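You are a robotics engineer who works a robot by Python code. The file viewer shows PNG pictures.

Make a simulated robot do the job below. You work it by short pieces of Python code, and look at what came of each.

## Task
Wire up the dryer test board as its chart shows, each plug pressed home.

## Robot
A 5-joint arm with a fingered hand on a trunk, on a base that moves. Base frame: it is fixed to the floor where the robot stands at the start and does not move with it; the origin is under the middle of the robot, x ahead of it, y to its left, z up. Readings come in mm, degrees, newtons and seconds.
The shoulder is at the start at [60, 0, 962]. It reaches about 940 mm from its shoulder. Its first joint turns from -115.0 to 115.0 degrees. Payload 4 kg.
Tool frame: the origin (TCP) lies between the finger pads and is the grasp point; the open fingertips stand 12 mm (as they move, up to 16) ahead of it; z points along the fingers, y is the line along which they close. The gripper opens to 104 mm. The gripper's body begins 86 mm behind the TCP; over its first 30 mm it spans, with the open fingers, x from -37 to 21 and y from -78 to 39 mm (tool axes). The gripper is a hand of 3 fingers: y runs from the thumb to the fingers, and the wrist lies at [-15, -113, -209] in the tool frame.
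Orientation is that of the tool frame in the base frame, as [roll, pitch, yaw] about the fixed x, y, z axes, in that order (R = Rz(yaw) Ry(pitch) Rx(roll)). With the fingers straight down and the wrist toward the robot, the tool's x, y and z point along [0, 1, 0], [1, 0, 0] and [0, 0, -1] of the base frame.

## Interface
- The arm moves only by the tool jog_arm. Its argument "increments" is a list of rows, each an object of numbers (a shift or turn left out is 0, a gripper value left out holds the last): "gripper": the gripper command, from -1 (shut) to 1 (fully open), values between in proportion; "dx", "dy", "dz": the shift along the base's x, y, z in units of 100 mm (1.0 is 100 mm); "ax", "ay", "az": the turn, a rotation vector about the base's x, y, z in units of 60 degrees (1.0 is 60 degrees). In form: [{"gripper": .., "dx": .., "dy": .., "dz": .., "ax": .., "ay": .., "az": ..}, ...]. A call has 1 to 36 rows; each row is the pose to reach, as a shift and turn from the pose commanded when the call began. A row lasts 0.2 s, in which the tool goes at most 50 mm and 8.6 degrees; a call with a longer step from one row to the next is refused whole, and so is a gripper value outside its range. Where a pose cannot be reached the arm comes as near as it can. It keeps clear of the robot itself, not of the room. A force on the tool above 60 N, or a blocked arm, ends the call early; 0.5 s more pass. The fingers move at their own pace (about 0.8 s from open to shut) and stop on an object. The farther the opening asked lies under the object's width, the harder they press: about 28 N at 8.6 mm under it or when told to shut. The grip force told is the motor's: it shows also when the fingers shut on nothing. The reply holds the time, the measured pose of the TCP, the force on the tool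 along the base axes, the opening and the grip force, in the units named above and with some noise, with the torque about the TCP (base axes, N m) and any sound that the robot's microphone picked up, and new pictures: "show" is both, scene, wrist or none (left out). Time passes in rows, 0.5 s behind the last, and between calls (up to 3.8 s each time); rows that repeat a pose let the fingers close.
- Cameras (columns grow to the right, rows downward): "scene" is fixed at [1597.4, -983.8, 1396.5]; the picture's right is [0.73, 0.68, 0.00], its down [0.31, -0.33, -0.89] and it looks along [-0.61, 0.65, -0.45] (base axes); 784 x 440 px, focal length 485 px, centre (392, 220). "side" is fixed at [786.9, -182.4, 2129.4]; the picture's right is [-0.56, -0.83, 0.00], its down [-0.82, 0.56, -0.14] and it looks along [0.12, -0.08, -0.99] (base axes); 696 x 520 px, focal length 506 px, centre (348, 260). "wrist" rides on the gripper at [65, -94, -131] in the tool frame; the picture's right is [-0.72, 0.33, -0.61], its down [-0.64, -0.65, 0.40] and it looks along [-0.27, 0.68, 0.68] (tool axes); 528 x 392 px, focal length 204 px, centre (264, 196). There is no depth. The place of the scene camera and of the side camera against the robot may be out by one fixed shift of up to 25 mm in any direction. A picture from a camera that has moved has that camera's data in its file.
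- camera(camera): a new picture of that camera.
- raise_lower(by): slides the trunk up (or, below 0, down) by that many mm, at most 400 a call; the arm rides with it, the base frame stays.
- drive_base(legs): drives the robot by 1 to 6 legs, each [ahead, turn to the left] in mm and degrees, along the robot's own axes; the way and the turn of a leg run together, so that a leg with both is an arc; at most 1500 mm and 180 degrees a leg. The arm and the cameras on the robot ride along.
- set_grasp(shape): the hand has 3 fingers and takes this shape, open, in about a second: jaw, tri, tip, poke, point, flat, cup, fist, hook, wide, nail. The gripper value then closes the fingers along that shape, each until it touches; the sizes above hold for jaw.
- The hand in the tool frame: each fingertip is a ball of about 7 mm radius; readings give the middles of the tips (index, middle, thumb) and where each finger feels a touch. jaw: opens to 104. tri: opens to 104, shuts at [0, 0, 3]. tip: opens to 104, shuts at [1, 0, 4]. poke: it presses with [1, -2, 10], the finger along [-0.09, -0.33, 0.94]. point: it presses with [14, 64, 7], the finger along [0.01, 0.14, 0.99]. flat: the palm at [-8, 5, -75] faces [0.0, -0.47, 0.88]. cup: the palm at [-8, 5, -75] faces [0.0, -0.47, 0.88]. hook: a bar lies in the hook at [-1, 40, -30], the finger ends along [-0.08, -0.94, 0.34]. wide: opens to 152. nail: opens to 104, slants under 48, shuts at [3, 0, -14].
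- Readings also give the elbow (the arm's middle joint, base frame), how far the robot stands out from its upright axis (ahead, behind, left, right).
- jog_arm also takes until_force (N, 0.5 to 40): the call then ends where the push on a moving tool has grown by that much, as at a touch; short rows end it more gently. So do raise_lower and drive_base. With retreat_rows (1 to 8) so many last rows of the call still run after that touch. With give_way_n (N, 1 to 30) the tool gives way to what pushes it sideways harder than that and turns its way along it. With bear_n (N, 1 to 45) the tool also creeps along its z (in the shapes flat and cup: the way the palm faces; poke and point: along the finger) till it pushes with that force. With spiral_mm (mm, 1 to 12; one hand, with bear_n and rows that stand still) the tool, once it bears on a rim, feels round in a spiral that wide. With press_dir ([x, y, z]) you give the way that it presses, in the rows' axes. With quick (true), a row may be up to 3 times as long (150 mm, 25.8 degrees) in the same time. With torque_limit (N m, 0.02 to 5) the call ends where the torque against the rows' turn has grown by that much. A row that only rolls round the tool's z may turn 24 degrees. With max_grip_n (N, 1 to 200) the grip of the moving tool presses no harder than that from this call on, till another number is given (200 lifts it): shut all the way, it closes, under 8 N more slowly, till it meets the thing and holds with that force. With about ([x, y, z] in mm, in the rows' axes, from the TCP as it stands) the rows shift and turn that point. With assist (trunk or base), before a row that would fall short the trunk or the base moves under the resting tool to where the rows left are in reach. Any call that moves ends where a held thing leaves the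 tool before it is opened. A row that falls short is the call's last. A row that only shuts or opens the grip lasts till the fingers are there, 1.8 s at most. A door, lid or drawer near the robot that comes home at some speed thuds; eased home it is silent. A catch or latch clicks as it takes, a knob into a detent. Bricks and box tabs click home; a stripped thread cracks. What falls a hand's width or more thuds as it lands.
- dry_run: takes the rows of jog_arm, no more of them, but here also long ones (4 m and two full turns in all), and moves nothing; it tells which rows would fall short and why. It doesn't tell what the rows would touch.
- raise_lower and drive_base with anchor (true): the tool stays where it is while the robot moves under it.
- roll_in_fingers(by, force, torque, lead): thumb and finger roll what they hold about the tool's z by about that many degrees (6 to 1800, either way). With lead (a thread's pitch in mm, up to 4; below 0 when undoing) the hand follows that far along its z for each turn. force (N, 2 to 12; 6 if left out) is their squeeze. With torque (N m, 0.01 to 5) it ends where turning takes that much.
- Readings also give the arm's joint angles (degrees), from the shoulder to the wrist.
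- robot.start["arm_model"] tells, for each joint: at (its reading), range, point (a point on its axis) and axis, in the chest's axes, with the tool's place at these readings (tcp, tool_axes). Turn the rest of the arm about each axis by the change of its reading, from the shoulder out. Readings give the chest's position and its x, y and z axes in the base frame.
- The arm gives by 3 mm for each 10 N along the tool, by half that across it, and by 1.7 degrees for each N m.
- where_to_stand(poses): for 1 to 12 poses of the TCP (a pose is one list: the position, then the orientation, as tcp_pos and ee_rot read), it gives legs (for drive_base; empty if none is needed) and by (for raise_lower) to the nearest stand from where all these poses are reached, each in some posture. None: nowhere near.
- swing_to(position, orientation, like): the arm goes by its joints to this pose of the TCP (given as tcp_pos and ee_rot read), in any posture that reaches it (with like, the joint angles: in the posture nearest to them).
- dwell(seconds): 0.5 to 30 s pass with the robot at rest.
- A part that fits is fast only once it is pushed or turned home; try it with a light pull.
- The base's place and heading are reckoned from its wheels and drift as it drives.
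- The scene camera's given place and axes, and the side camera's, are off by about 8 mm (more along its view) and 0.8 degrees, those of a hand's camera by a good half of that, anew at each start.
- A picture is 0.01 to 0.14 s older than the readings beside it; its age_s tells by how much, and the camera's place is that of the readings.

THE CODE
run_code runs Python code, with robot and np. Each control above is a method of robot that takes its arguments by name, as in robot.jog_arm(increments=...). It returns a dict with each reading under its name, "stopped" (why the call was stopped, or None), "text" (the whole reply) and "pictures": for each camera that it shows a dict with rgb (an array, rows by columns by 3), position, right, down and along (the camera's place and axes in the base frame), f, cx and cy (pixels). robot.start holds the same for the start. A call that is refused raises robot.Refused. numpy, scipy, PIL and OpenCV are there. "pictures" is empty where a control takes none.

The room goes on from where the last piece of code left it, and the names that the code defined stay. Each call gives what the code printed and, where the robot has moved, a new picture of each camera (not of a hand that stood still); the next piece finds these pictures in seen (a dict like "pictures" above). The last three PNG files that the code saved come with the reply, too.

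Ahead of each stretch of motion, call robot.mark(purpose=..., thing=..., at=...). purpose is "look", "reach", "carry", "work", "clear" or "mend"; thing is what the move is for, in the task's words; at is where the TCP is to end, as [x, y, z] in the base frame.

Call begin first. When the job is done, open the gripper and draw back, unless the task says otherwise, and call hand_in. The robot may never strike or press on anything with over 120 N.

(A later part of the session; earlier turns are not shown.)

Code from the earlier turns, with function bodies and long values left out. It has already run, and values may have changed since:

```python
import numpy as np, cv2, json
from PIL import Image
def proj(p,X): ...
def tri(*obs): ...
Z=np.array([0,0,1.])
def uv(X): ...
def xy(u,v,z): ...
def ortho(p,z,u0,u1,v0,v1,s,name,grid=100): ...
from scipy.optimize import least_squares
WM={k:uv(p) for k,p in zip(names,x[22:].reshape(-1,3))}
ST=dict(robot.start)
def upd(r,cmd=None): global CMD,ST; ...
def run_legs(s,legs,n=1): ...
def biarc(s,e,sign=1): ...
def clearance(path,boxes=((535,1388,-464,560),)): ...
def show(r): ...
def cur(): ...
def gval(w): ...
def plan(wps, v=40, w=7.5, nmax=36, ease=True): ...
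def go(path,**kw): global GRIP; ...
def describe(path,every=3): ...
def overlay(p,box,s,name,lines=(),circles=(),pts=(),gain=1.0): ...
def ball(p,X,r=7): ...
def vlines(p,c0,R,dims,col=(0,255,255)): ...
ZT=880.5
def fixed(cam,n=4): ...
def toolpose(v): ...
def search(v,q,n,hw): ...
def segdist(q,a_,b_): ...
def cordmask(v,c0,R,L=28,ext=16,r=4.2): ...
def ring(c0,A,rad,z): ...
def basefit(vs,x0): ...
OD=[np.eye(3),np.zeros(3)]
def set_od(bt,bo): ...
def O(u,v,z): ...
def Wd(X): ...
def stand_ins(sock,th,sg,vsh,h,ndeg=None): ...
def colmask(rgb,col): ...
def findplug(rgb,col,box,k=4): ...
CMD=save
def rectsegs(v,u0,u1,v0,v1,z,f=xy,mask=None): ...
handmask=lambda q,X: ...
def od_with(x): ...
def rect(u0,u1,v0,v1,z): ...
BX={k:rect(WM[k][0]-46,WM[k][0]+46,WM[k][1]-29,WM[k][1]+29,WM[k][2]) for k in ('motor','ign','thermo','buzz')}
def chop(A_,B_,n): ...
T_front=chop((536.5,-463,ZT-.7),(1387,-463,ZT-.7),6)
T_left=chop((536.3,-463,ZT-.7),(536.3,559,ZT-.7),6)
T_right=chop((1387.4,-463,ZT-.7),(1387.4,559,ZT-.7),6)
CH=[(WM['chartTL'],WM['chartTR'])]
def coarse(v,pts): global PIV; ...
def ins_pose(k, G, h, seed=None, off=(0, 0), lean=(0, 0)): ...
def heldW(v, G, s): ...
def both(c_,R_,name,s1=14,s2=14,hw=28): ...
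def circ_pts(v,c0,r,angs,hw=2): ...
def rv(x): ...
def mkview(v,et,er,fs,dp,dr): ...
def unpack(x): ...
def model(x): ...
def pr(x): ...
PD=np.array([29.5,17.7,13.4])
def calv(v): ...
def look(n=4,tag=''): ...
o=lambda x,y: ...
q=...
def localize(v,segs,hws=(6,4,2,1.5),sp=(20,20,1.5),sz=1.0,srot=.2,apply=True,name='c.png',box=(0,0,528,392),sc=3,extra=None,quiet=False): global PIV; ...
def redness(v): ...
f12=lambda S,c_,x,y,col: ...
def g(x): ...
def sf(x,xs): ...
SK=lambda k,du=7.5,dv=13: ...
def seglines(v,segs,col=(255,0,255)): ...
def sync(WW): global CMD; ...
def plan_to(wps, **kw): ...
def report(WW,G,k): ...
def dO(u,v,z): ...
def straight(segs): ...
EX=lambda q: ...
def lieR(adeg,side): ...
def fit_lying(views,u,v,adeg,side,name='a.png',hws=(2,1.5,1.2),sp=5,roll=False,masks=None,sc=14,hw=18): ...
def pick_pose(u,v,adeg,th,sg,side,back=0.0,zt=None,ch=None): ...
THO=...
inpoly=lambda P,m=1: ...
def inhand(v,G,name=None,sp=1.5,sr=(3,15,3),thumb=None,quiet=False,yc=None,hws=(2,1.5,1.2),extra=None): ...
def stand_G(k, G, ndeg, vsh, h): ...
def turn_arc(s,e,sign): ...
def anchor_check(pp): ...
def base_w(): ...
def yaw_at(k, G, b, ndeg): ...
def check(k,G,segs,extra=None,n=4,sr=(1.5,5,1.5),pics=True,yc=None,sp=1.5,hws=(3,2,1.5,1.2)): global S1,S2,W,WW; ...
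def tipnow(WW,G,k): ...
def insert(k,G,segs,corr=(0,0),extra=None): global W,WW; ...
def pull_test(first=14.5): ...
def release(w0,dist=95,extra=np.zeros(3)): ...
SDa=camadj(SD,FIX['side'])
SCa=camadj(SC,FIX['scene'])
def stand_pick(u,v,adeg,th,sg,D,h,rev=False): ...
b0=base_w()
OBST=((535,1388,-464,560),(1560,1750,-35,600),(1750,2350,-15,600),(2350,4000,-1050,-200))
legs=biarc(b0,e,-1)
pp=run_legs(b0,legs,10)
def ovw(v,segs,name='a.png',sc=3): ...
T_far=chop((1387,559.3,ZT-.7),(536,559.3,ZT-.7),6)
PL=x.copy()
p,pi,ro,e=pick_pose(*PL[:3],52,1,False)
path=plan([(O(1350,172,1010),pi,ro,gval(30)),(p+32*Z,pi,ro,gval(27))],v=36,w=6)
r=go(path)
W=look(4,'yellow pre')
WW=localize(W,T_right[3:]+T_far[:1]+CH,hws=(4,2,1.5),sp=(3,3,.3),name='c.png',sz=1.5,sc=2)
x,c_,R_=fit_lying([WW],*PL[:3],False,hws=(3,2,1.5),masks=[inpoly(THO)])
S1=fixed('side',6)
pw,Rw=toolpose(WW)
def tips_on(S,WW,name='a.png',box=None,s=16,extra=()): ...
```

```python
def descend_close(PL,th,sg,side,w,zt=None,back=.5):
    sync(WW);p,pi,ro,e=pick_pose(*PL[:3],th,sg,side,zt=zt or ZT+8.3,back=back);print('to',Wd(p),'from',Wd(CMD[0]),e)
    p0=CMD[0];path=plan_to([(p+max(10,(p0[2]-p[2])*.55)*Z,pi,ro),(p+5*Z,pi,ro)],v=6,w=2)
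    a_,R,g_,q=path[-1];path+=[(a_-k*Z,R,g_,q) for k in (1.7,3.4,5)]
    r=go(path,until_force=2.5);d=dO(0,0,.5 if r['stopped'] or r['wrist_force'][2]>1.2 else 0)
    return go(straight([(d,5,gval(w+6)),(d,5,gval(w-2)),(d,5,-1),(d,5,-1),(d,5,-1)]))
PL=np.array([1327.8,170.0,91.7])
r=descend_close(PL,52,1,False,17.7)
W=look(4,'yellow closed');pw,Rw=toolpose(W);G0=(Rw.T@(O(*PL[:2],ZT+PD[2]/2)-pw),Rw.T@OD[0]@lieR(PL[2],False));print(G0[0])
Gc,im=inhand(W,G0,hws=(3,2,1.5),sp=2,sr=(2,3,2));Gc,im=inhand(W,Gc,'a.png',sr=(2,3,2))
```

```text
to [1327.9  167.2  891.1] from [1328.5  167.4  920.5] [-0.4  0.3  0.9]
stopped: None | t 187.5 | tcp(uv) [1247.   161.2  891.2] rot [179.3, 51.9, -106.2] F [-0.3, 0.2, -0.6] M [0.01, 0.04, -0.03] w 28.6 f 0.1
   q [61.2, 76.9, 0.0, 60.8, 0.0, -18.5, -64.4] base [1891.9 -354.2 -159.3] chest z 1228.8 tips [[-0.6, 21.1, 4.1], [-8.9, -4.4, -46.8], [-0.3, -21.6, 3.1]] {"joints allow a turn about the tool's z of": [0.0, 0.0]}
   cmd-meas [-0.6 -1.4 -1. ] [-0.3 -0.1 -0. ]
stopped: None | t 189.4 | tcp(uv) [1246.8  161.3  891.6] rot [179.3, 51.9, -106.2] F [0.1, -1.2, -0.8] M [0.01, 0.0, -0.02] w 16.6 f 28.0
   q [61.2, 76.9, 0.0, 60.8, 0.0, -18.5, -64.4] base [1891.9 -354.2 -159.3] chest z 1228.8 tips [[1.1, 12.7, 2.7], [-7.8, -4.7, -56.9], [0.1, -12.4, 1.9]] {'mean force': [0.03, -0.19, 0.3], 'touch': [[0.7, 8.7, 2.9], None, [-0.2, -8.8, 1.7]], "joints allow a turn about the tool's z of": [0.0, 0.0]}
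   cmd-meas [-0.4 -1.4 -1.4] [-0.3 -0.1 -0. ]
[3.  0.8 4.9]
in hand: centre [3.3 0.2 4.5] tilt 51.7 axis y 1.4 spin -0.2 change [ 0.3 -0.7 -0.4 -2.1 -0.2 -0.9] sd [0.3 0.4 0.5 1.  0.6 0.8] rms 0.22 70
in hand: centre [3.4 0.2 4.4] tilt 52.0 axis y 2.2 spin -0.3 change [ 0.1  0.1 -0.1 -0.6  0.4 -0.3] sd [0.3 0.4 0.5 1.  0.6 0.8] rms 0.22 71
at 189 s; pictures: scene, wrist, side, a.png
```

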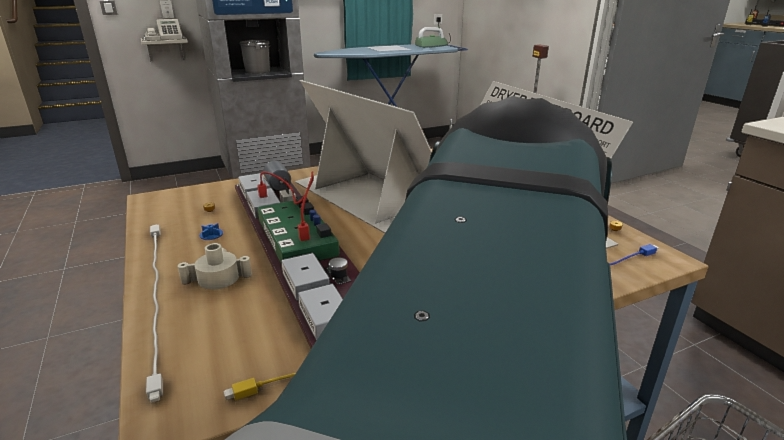

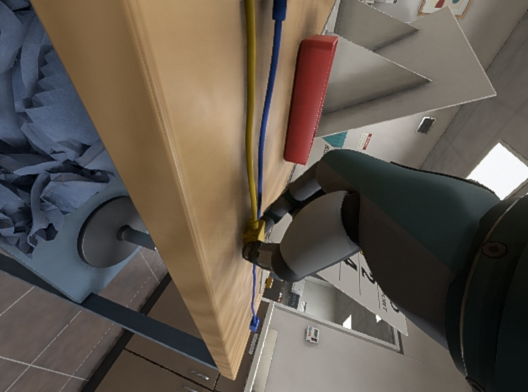

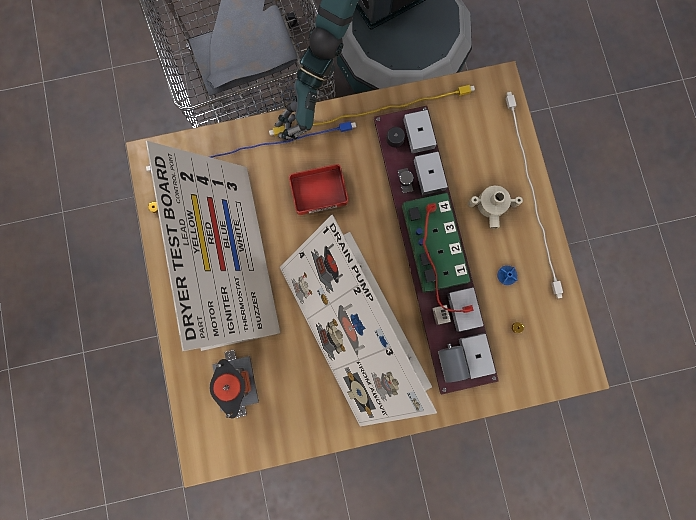

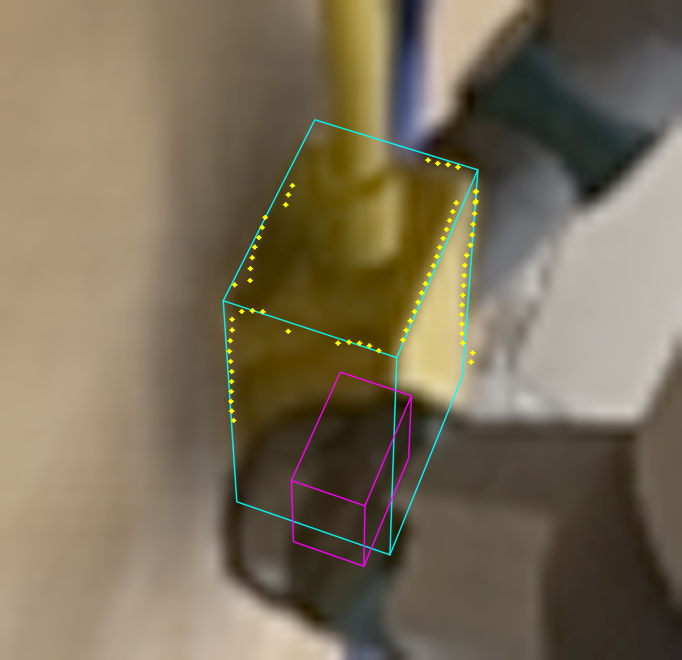

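```python
THING='yellow lead'
robot.mark(purpose='carry',thing=THING,at=[float(k) for k in O(681,-168,940)])
sync(WW) if False else None
p,pi,ro=cur()
path=plan([(p+dO(0,-6,40),pi,ro),(O(1330,95,1060),pi,ro),(O(1322,-60,1240),pi,ro),(O(1300,-235,1320),pi,ro),(O(1296,-276,1350),pi,ro)],v=38,w=6)
save=CMD;CMD=(path[-1][0],path[-1][1]);path+=plan([(O(1296,-278,1450),pi,ro)],v=22);CMD=save
describe(path,4)
b0=base_w();e,D=stand_ins(WM['motor'],44.5,1,-755,122);print(e,D)
def f3(x): return run_legs(b0,[(x[0],38),(x[1],0),(x[2],e[2]-b0[2]-38)])[-1][:2]-e[:2]
s=least_squares(lambda x:np.r_[f3(x),(x[0]-120)*1e-3],[120,400,400]);legs=[[float(s.x[0]),38.],[float(s.x[1]),0.],[float(s.x[2]),float(e[2]-b0[2]-38)]]
pp=run_legs(b0,legs,12);print(legs,pp[11::12],[round(clearance(pp,(o,))) for o in OBST])
```

```text
25 rows; all in range: True
[1246.5  157.8  908.7] wrist [1375.7   15.3 1049.7] cam [1354.5   24.9  938.5] q [ 61.   74.1  63.5 -18.1 -64.2] g -1.00
[1251.7   98.  1043.5] wrist [1388.7  -37.  1184.5] cam [1367.   -28.7 1073.3] q [ 57.8  51.   85.  -16.5 -64.2] g -1.00
[1254.    11.6 1164.7] wrist [1403.4 -109.6 1305.7] cam [1381.  -103.4 1194.4] q [ 52.2  31.3  97.7  -9.5 -64.2] g -1.00
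[1250.8 -102.3 1258.9] wrist [1416.9 -199.3 1399.9] cam [1393.8 -196.6 1288.6] q [ 43.5  15.8 104.2  -0.6 -64.2] g -1.00
[1240.1 -239.  1316.7] wrist [1423.1 -298.6 1457.7] cam [1399.9 -300.8 1346.4] q [ 31.2   7.  105.9   6.6 -64.2] g -1.00
[1238.1 -285.  1379.1] wrist [1425.  -330.6 1520.1] cam [1402.1 -334.6 1408.9] q [ 26.9   3.7  99.5  16.2 -64.2] g -1.00
[1238.2 -286.4 1449.1] wrist [1425.2 -331.6 1590.1] cam [1402.3 -335.6 1478.9] q [ 26.8   3.3  88.7  27.4 -64.2] g -1.00
[1238.2 -286.4 1449.1] wrist [1425.2 -331.6 1590.1] cam [1402.3 -335.6 1478.9] q [ 26.8   3.3  88.7  27.4 -64.2] g -1.00
[1320.5 -805.9  122. ] 651.7293396763647
[[120.0, 38.0], [436.6936054126081, 0.0], [336.67166062743155, -113.696848312806]] [[1850.7 -450.9  235.7]
 [1604.6 -811.6  235.7]
 [1320.5 -805.9  122. ]] [49, 58, 29, 124]
at 189 s; pictures: none, as the robot has not moved
```

```python
path=plan([(p+dO(0,-6,40),pi,ro),(O(1330,95,1060),pi,ro),(O(1322,-60,1240),pi,ro),(O(1300,-235,1320),pi,ro),(O(1296,-276,1350),pi,ro)],v=38,w=6)
save=CMD;CMD=(path[-1][0],path[-1][1]);path+=plan([(O(1296,-278,1490),pi,ro)],v=24);CMD=save
r=go(path,show='side')
q=findplug(r['pictures']['side']['rgb'],'yellow',(380,0,600,140));print(q);Image.fromarray(r['pictures']['side']['rgb']).save('b.png')
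if not r['stopped'] and r['grip_width']>10:
    r=upd(robot.drive_base(legs=legs));show(r);print(base_w(),Wd(r['tcp_pos']))
    W=look(1,'yellow driven');Gc,im=inhand(W,(Gc[0],rv([0,-5,0])@Gc[1]),'a.png',hws=(3,2,1.5))
```

```text
Traceback (most recent call last):
  File "code68", line 4, in <module>
    r=go(path,show='side')
  File "code13", line 38, in go
    part=path[i:i+36];r=robot.jog_arm(increments=rows_of(part),**kw);GRIP=part[-1][2]
                        ~~~~~~~~~~~~~^^^^^^^^^^^^^^^^^^^^^^^^^^^^^^^
Refused: show must be both, scene, wrist or none
at 189 s; pictures: none, as the robot has not moved
```

```python
r=go(path)
Image.fromarray(robot.camera(camera='side')['pictures']['side']['rgb']).save('b.png')
if not r['stopped'] and r['grip_width']>10:
    r=upd(robot.drive_base(legs=legs));show(r);print(base_w(),Wd(r['tcp_pos']))
    W=look(1,'yellow driven');Gc,im=inhand(W,(Gc[0],rv([0,-5,0])@Gc[1]),'a.png',hws=(3,2,1.5))
```

```text
stopped: None | t 195.6 | tcp(uv) [1239.6 -285.3 1491.9] rot [179.4, 52.2, -71.7] F [-0.6, -0.2, -1.3] M [0.03, 0.01, 0.01] w 16.2 f 28.3
   q [26.9, 4.0, 0.0, 81.2, 0.0, 33.8, -64.6] base [1892.  -354.4 -159.3] chest z 1228.8 tips [[1.1, 12.7, 2.7], [-7.3, -2.9, -58.0], [0.1, -12.4, 1.9]] {'touch': [[1.4, 8.6, 2.7], None, [-0.1, -8.7, 2.0]], "joints allow a turn about the tool's z of": [0.0, 0.0]}
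   cmd-meas [-1.4 -1.1 -2.8] [-0.5 -0.4 -0.1]
stopped: None | t 205.3 | tcp(uv) [1204.8 -170.8 1491.3] rot [179.2, 52.2, -148.0] F [0.0, -0.9, -0.5] M [-0.03, -0.03, 0.02] w 15.5 f 28.3
   q [27.0, 4.0, 0.0, 81.3, 0.0, 33.7, -64.6] base [1293.1 -822.9  124.5] chest z 1229.5 tips [[1.1, 12.7, 2.7], [-7.3, -2.9, -58.0], [0.7, -12.3, 1.6]] {'touch': [[1.7, 10.1, 3.1], None, [0.7, -8.9, 1.0]], 'cut short': 'leg 3'}
[1322.3 -816.7  121.5] [1268.8 -160.7 1492.2]
in hand: centre [3.9 0.5 3.9] tilt 50.4 axis y 0.1 spin -0.5 change [ 0.5  0.3 -0.5  1.4  3.4  1.5] sd [0.3 0.4 0.5 0.8 0.6 0.7] rms 0.31 72
at 206 s; pictures: scene, wrist, side, b.png, a.png
```

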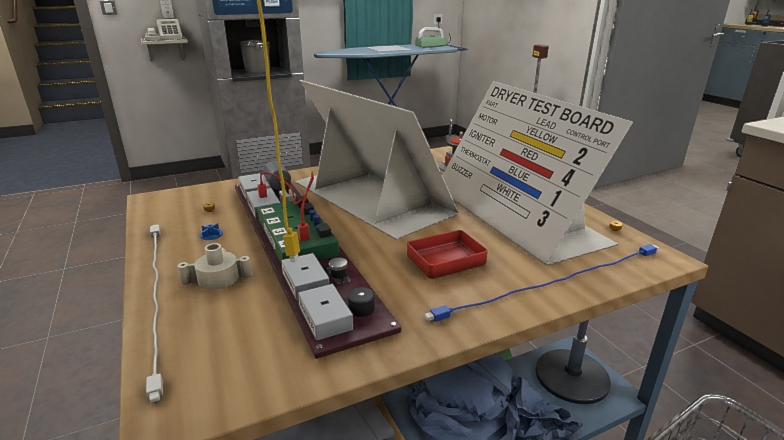

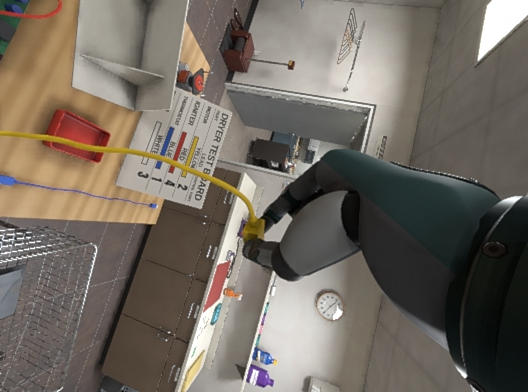

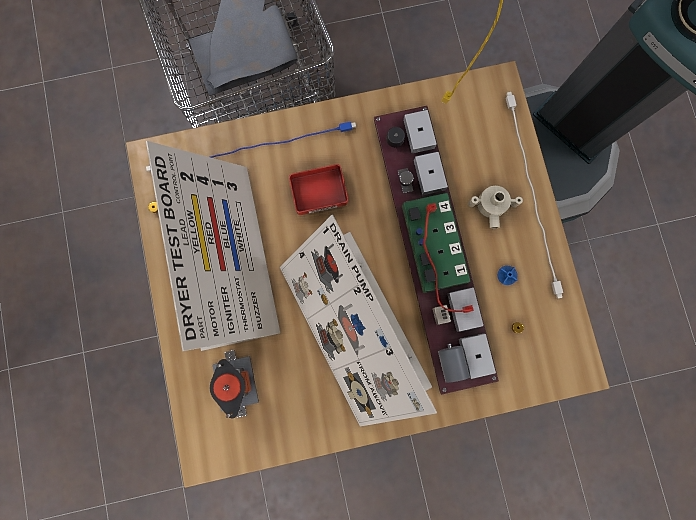

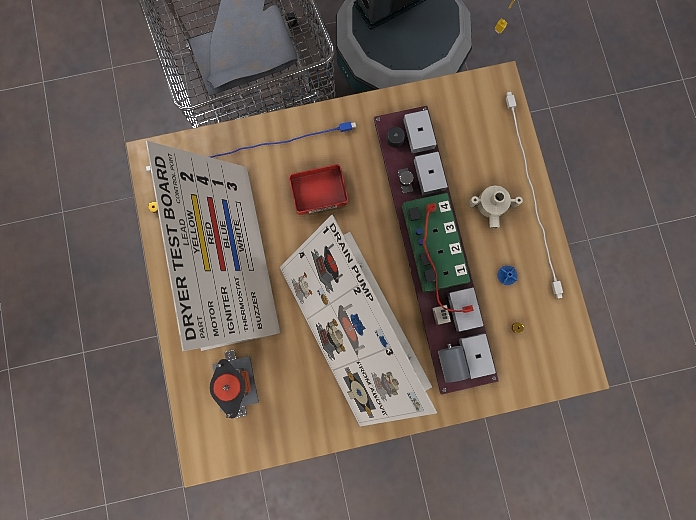

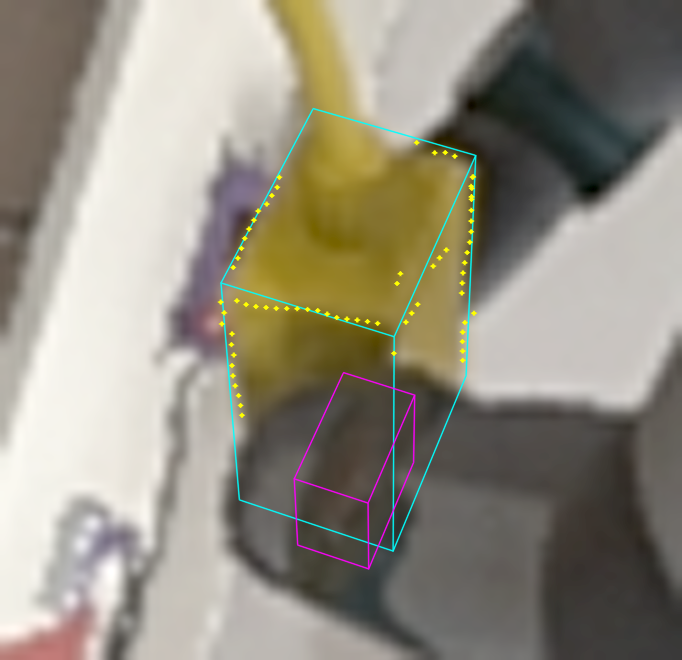

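```python
def swing(col,n=8,zg=1040,rad=130,c0=None):
    obs=[];t=0
    for i in range(n):
        for cam,C in (('scene',SCa),('side',SDa)):
            p=robot.camera(camera=cam)['pictures'][cam];q0=proj(C,c0);hw=rad*C['f']/((c0-C['position'])@C['along'])
            box=[int(max(0,k)) for k in (q0[0]-hw,q0[1]-hw,q0[0]+hw,q0[1]+hw)]
            q=findplug(p['rgb'],col,box,4 if hw<55 else 6 if cam=='scene' else 5)
            if q is not None: obs.append((t,p['age_s'],C,q))
            t+=1
    def f(x):
        out=[]
        for i,age,C,q in obs:
            ph=x[7]*(i-t)-4.7*age;X=xy(x[0]+x[3]*np.cos(ph)+x[4]*np.sin(ph),x[1]+x[5]*np.cos(ph)+x[6]*np.sin(ph),x[2]);out.append(proj(C,X)-q)
        return np.concatenate(out)
    s=min((least_squares(f,[*uv(c0),0,0,0,0,w],loss='soft_l1') for w in (.4,.6,.8,1.1)),key=lambda s:s.cost)
    x=s.x;print('hang',x[:3],'amp u %.0f v %.0f'%(np.hypot(x[3],x[4]),np.hypot(x[5],x[6])),'phase step %.2f'%x[7],'cost %.1f'%s.cost,len(obs));return x
coarse(W,[(WM['c0'],(158,224)),((1304,6.2,887),(8,180.5)),(WM['chartTR'],(194,204))])
WW=localize(W,T_right[2:]+T_far[:1]+CH,hws=(4,2,1.5),sp=(8,8,.7),name='c.png',sz=1.5,sc=2);print(base_w(),Wd(ST['tcp_pos']))
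sw=swing('yellow',c0=xy(1330,-190,1040))
```

```text
coarse [28.4  1.1 -0.8] 54.40802262450717
localize [-6.97, -8.38, -0.89, 2.31, 0.16, 0.59, 0.07] sd [1.34, 4.78, 0.2, 1.17] rms 0.15 127
[1319.9 -806.6  123.1] [1247.5 -152.5 1492.2]
hang [1205.6 -218.5 1046.3] amp u 42 v 10 phase step -19.44 cost 9.9 15
at 212 s; pictures: c.png
```

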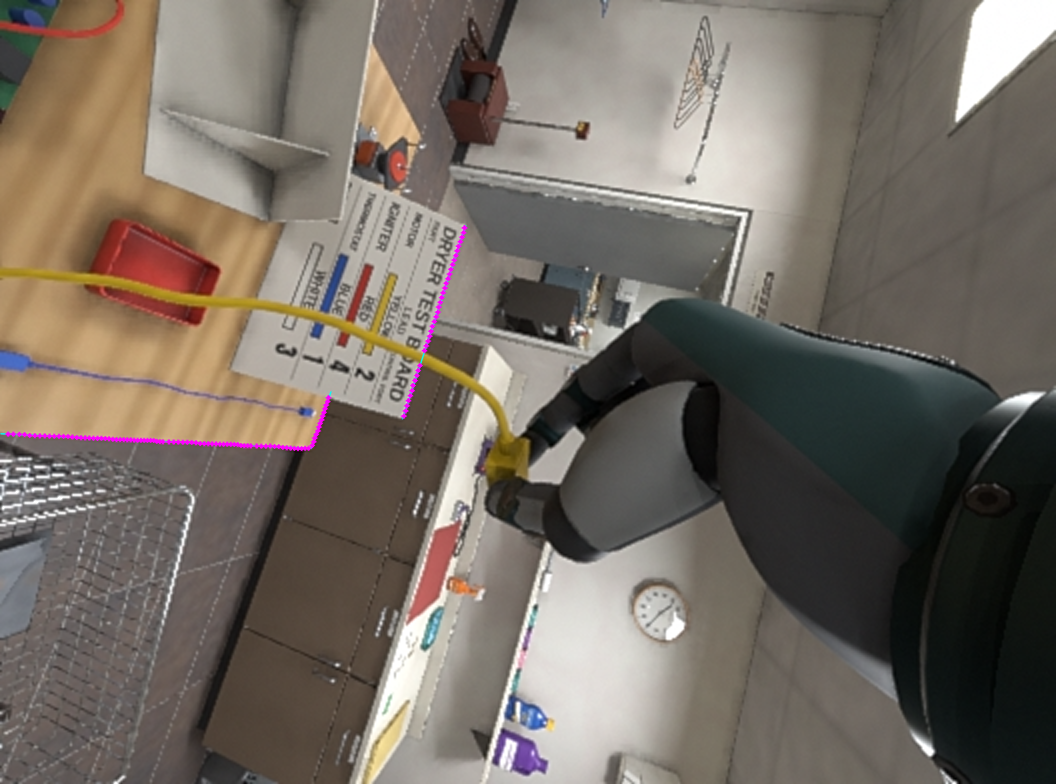

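```python
path=plan([(O(1060,-265,1470),49,-28),(O(850,-340,1435),49,28),(O(658,-378,1345),30,57)],v=30,w=6.5);describe(path,5)
r=go(path)
W=look(1,'yellow over landing');Gc,im=inhand(W,Gc,'b.png',hws=(3,2,1.5))
sw=swing('yellow',n=6,c0=xy(610,-390,955),rad=90)
WW=localize(W,T_front[:2]+T_left[:2]+BX['motor']+BX['ign']+CH,hws=(8,5,3,1.5),sp=(15,15,1),name='c.png',sz=1.5,sc=2);print(base_w(),Wd(ST['tcp_pos']))
```

```text
24 rows; all in range: True
[1193.3 -179.3 1490.1] wrist [1197.4 -368.  1636.1] cam [1185.8 -349.6 1524.5] q [ 25.8   3.9  80.7  36.1 -62.7] g -1.00
[1075.1 -261.  1476.4] wrist [1113.  -391.1 1672.6] cam [1075.9 -409.4 1566.8] q [ 13.6   5.5  72.8  58.3 -39.9] g -1.00
[ 943.6 -317.5 1458.8] wrist [1022.2 -417.1 1660.8] cam [ 950.4 -444.7 1577.1] q [ 0.9  8.3 71.3 59.4 -7.8] g -1.00
[ 812.  -367.9 1434.1] wrist [ 929.5 -443.  1627.6] cam [ 829.4 -464.  1578. ] q [-10.5  14.1  69.3  55.6  28. ] g -1.00
[ 683.  -400.5 1379.5] wrist [ 847.9 -474.6 1535.1] cam [ 735.9 -487.4 1520.5] q [-19.5  20.1  76.   32.5  49.5] g -1.00
[ 621.  -410.6 1344.1] wrist [ 810.4 -486.4 1467.5] cam [ 697.5 -497.6 1473.7] q [-22.9  25.5  78.9  15.6  57. ] g -1.00
stopped: None | t 220.8 | tcp(uv) [ 621.3 -413.1 1345. ] rot [173.8, -46.7, 178.5] F [0.1, 0.5, -1.0] M [-0.02, -0.02, -0.01] w 15.5 f 28.0
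   q [-23.0, 25.3, 0.0, 79.0, 0.0, 15.6, 57.1] base [1293.  -822.9  124.5] chest z 1229.5 tips [[1.1, 12.7, 2.7], [-7.3, -2.9, -58.0], [0.7, -12.3, 1.6]] {'touch': [[1.3, 11.1, 2.8], None, [0.9, -6.5, 1.6]], "joints allow a turn about the tool's z of": [0.0, 0.0]}
   cmd-meas [-0.3  2.6 -0.9] [ 0.1 -0.1 -0. ]
in hand: centre [3.7 1.2 5. ] tilt 48.6 axis y 2.4 spin -0.5 change [-0.2  0.6  1.1 -1.7 -1.8 -1.5] sd [0.3 0.4 0.4 1.  0.7 0.7] rms 0.22 78
hang [ 606.3 -399.3  954.1] amp u 20 v 22 phase step 0.61 cost 9.3 12
localize [4.06, 6.86, 0.47, 0.45, 0.04, 0.22, -0.02] sd [1.08, 0.46, 0.2, 0.41] rms 0.22 172
[1312.  -818.7  122.7] [ 654.  -387.3 1345.9]
at 223 s; pictures: scene, wrist, side, b.png, c.png
```

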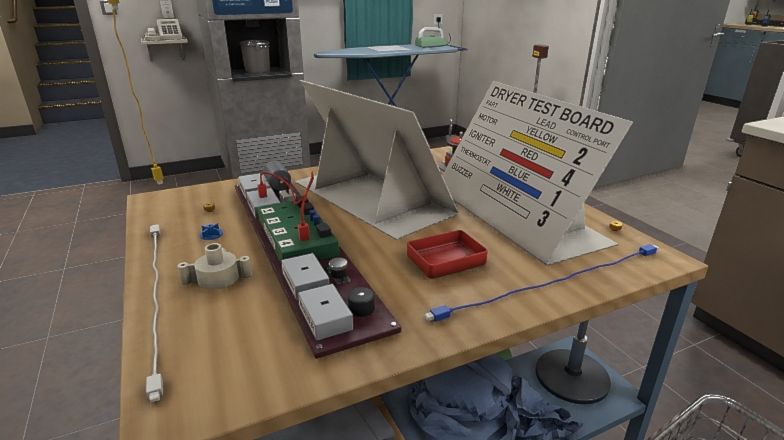

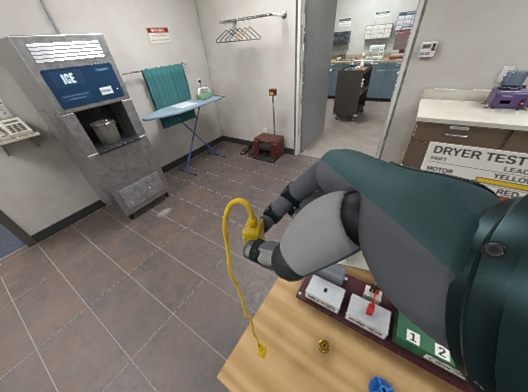

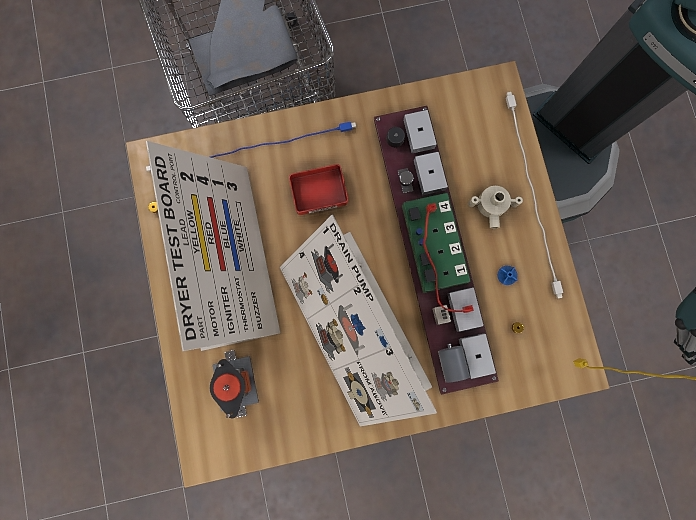

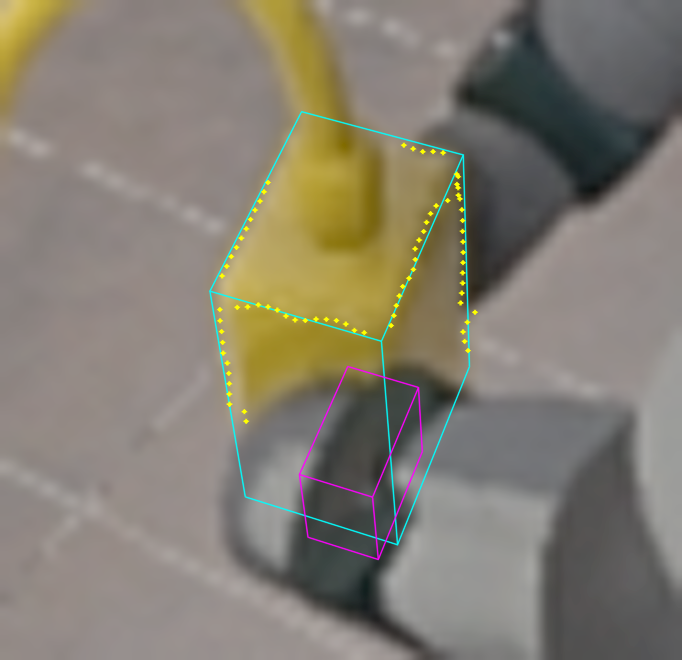

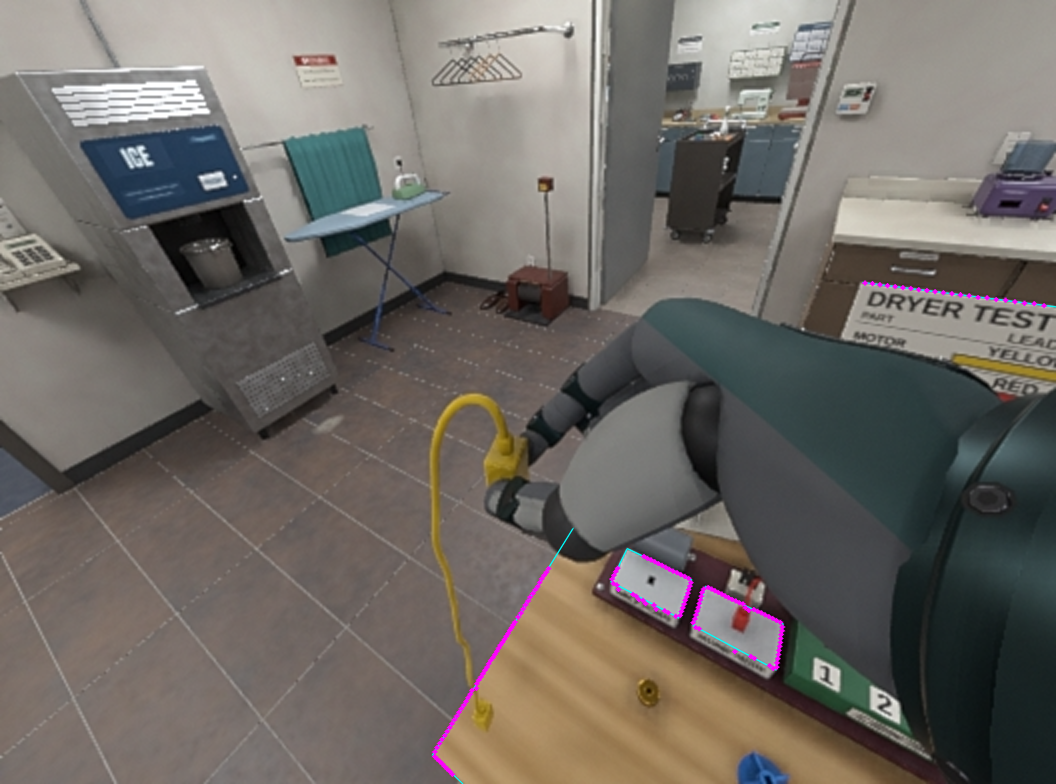

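```python
CMD=(np.array(ST['tcp_pos']),CMD[1])
path=plan([(O(642,-384,1300),29,57),(O(664,-384,1275),29,57),(O(765,-383,1205),29,57),(O(868,-376,1122),31,57)],v=20,w=6);describe(path,5)
r=go(path)
W=look(2,'yellow landed');Gc,im=inhand(W,Gc,'b.png',hws=(3,2,1.5))
S1=fixed('side',2);S2=fixed('scene',2)
def scenepic(name='a.png',box=(500,950,-500,-100),sbox=(120,100,280,260)):
    i1=ortho(S1,887,*box,640/(box[3]-box[2]),None);i2=overlay(S2,sbox,640//(sbox[3]-sbox[1]),None);h=min(len(i1),len(i2));Image.fromarray(np.hstack([i1[:h],i2[:h]])).save(name)
scenepic()
```

```text
18 rows; all in range: True
[ 616.3 -412.3 1336.4] wrist [ 806.7 -487.5 1458.9] cam [ 693.8 -499.2 1465.5] q [-23.3  26.2  79.3  14.2  57.1] g -1.00
[ 651.9 -408.8 1257.2] wrist [ 841.2 -490.7 1377.1] cam [ 728.  -499.1 1384.8] q [-21.5  25.2  94.6  -0.8  57. ] g -1.00
[ 734.7 -405.  1202.2] wrist [ 917.  -501.4 1322.1] cam [ 803.6 -500.9 1329.8] q [-17.   20.  112.7 -13.8  57. ] g -1.00
[ 812.3 -397.7 1140.5] wrist [ 982.8 -508.6 1265.1] cam [ 869.8 -497.5 1270.7] q [-11.7  19.9 125.5 -25.1  57. ] g -1.00
[ 834.8 -394.9 1121.1] wrist [1000.8 -509.9 1248. ] cam [ 888.1 -495.3 1252.6] q [ -9.9  20.8 128.4 -28.2  57. ] g -1.00
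stopped: None | t 230.7 | tcp(uv) [ 833.  -393.9 1121.2] rot [175.0, -45.8, 164.6] F [-0.2, -0.1, -0.3] M [0.03, -0.01, -0.02] w 15.5 f 27.9
   q [-9.9, 21.0, 0.0, 128.0, 0.0, -28.0, 57.0] base [1293.  -822.9  124.5] chest z 1229.5 tips [[1.1, 12.7, 2.7], [-7.3, -2.9, -58.0], [0.8, -11.7, 0.9]] {'touch': [[0.7, 10.9, 2.9], None, [-0.1, -7.1, 2.0]], "joints allow a turn about the tool's z of": [0.0, 0.0]}
   cmd-meas [ 1.8 -0.9 -0.1] [0.1 0.2 0. ]
in hand: centre [3.8 1.  4.4] tilt 48.8 axis y 4.3 spin 0.1 change [ 0.1 -0.2 -0.6 -1.   0.3 -1.7] sd [0.3 0.4 0.5 1.  0.7 0.7] rms 0.33 79
at 231 s; pictures: scene, wrist, side, b.png, a.png
```

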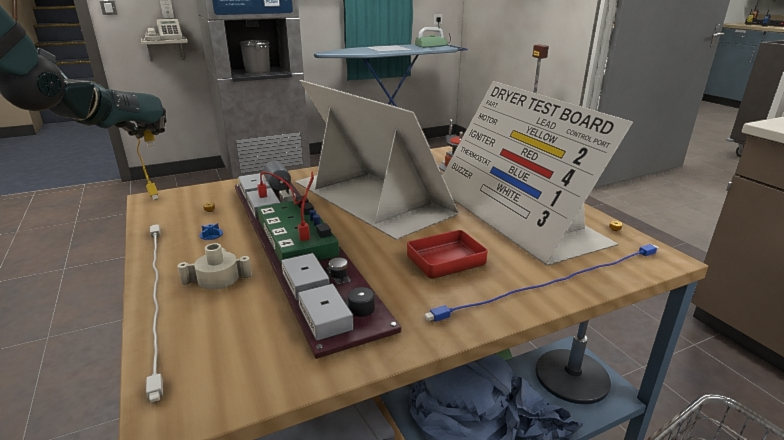

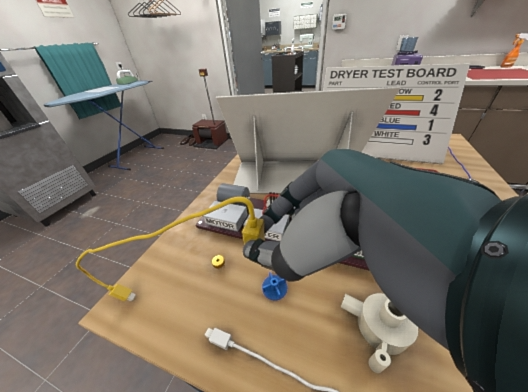

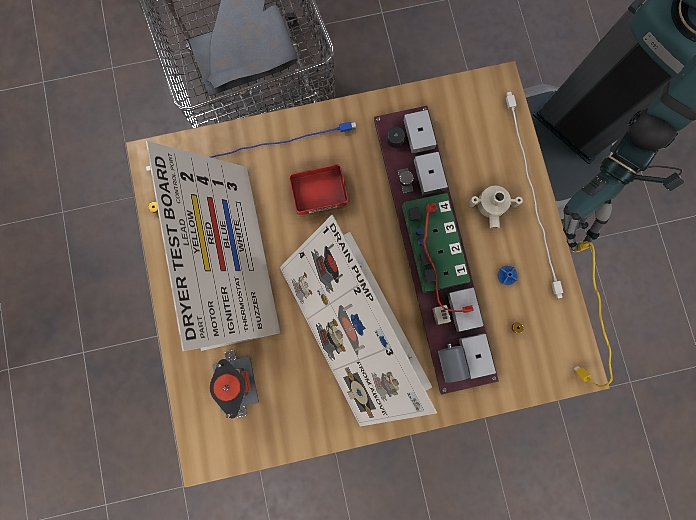

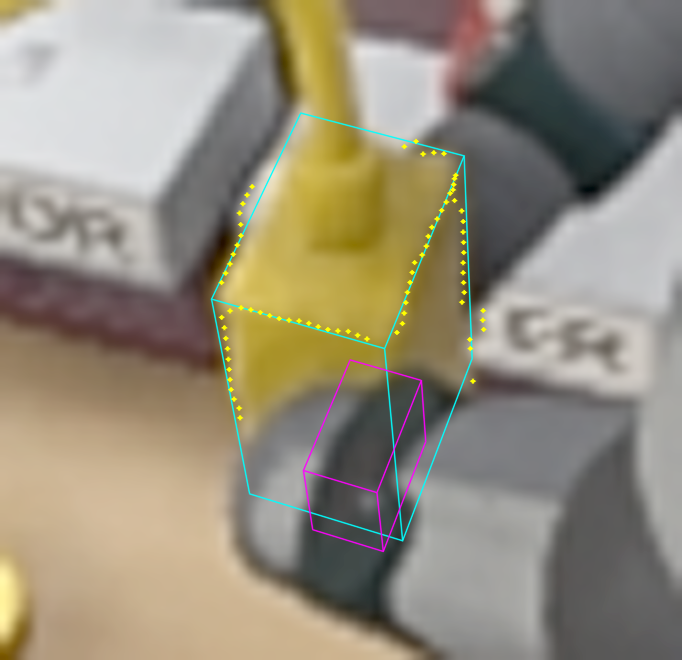

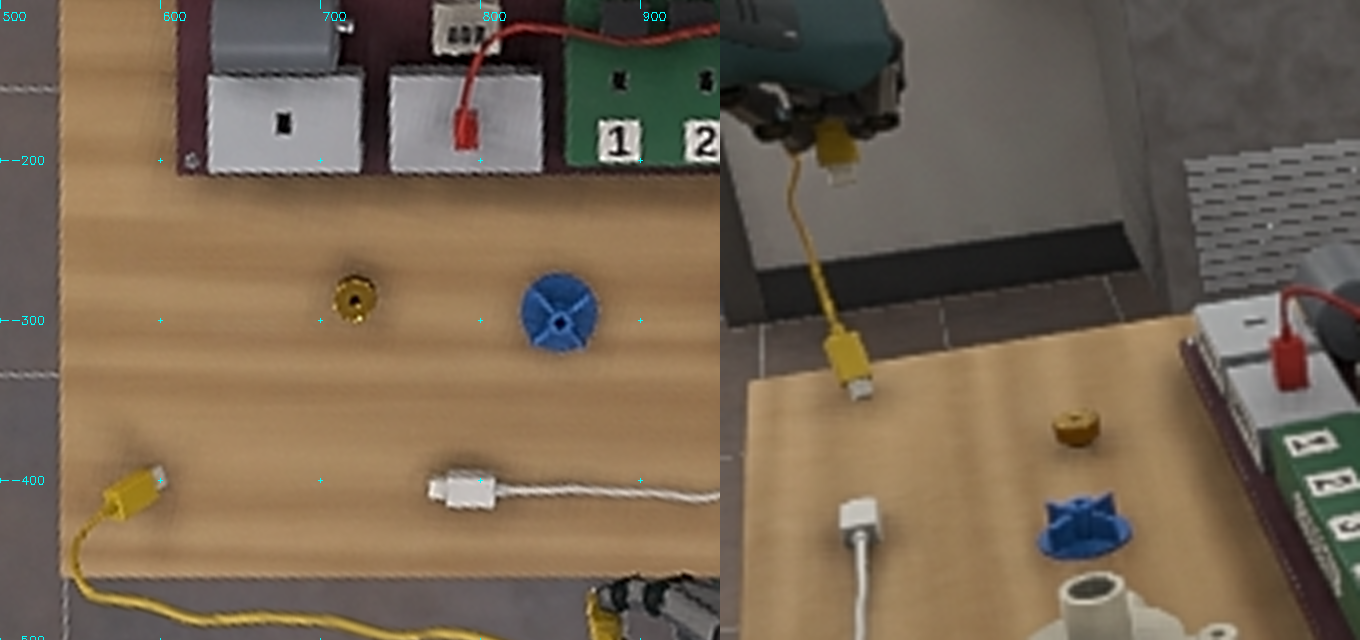

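```python
import inspect
S1=fixed('side',4);S2=fixed('scene',4);W=look(3,'m0')
from PIL import Image
def crop(v,box,sc,name):
    im=Image.fromarray(np.clip(v['rgb'],0,255).astype(np.uint8)).crop(box);im=im.resize((im.width*sc,im.height*sc),Image.LANCZOS);im.save(name)
print(proj(S1,xy(600,-398,880)),proj(S2,xy(600,-398,880)),proj(S1,xy(868,-376,1121)),proj(S2,xy(868,-376,1121)))
print(ST.keys()); print(cur(), base_w(), Wd(CMD[0]))
crop(S1,(0,0,696,520),2,'a.png');crop(S2,(0,0,784,440),2,'b.png');crop(W,(0,0,528,392),2,'c.png')
```

```text
[575.5 367.7] [156.1 200.4] [581.2 244.4] [146.2 133.3]
dict_keys(['stopped', 'text', 'time', 'tcp_pos', 'ee_rot', 'wrist_force', 'moment', 'grip_width', 'finger_force', 'shape', 'fingertips', 'touch', 'joint angles', 'elbow', "joints allow a turn about the tool's z of", 'trunk travel left (down, up)', 'robot x, y, heading', 'stands out', 'chest position', 'chest axes', 'pictures'])
(array([ 634.4, -671.1, 1121.1]), np.float64(30.99358049720047), np.float64(56.99839416085733)) [1312.  -818.7  122.7] [ 868. -376. 1122.]
at 231 s; pictures: a.png, b.png, c.png
```

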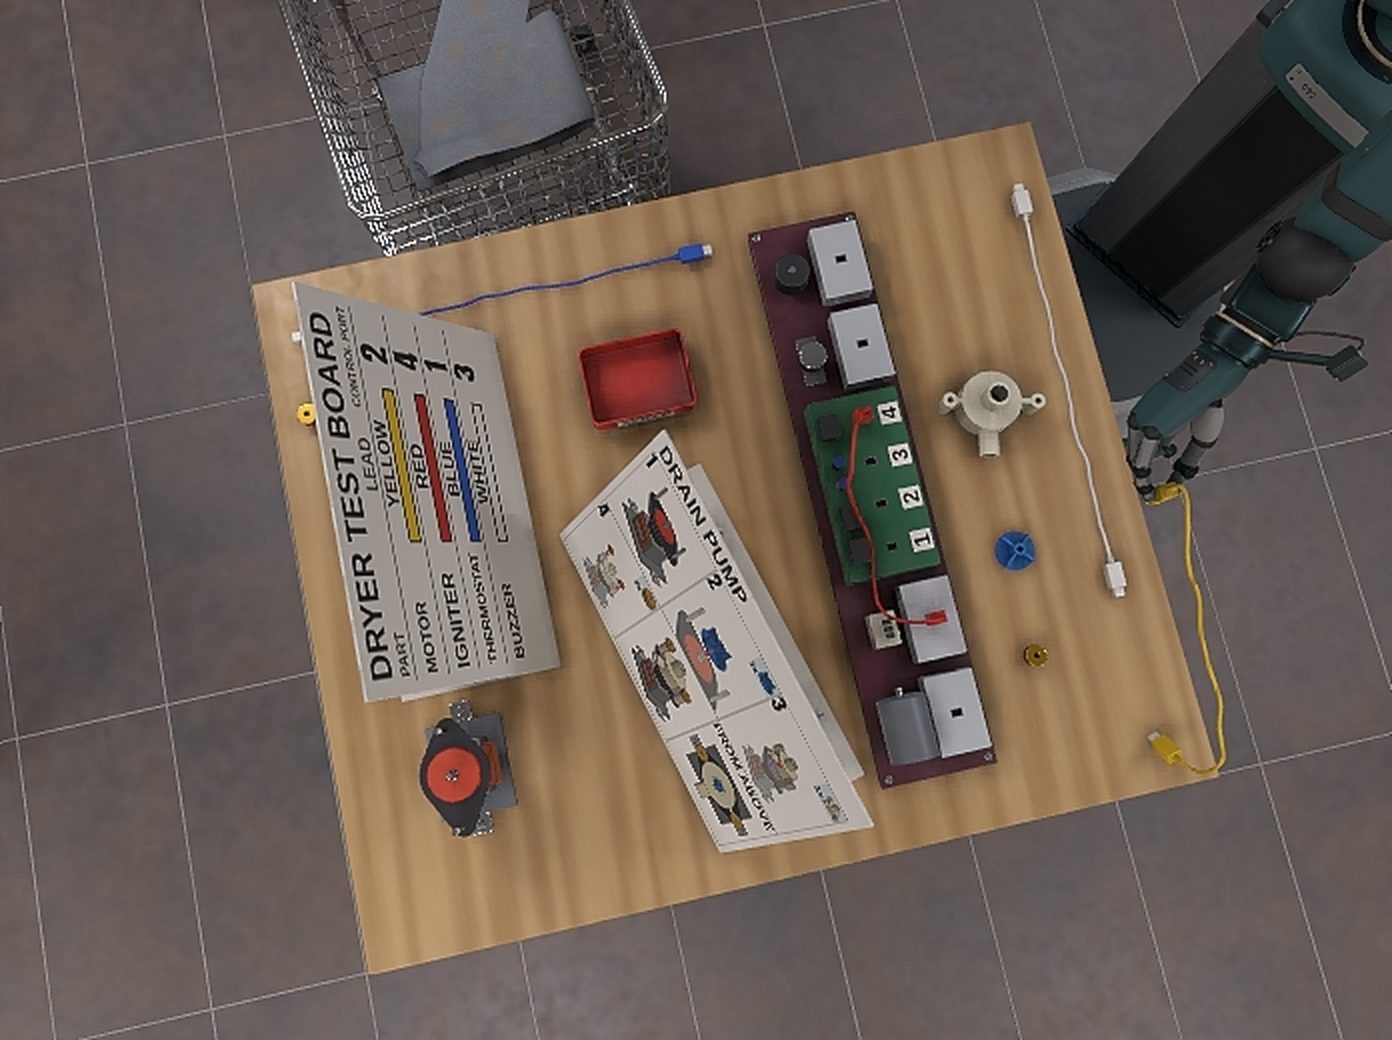

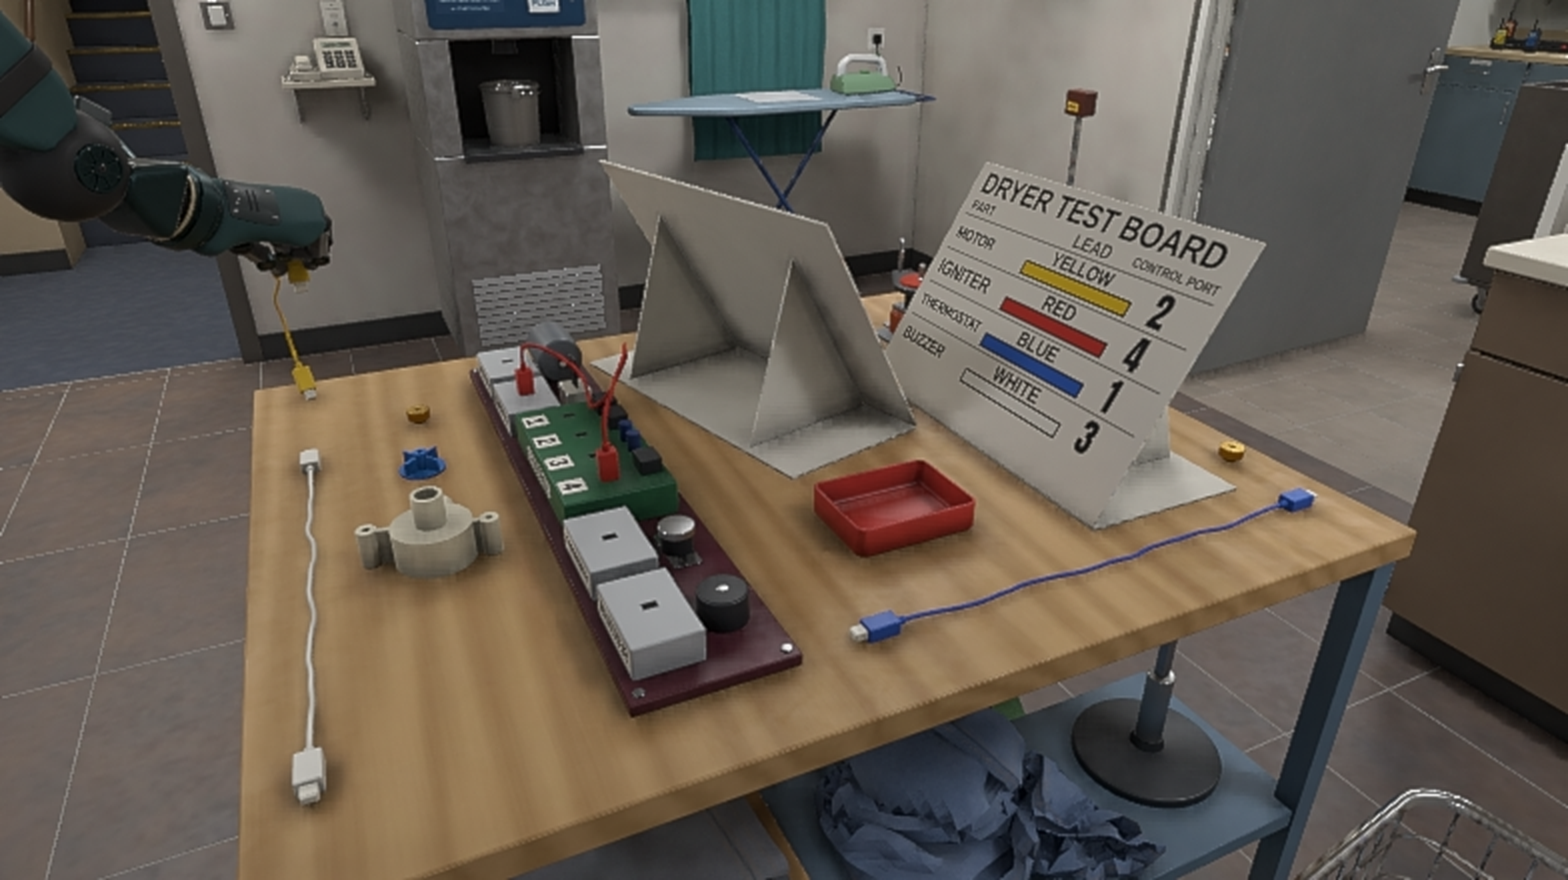

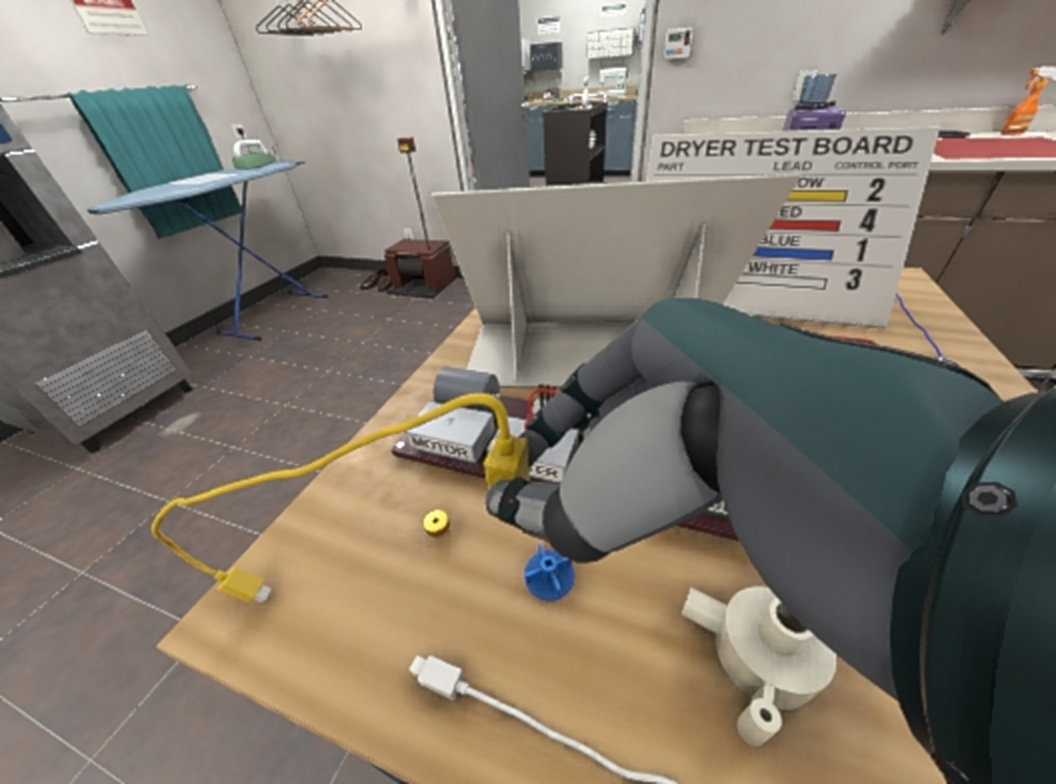

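```python
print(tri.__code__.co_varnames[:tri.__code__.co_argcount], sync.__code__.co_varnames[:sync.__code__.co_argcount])
def worldview(v):
    R,t=OD;ww=dict(v);ww['position']=R.T@(v['position']-t)
    for k in ('right','down','along'): ww[k]=R.T@v[k]
    return ww
WW=localize(W,BX['motor']+T_front+T_left,hws=(4,3,2,1.5),sp=(5,5,.5),name='c.png',sz=3)
crop(S1,(555,220,625,400),7,'a.png');crop(S2,(120,120,180,215),10,'b.png')
```

```text
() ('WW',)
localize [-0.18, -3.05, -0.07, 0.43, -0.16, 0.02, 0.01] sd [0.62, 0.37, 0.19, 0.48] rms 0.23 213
at 231 s; pictures: c.png, a.png, b.png
```

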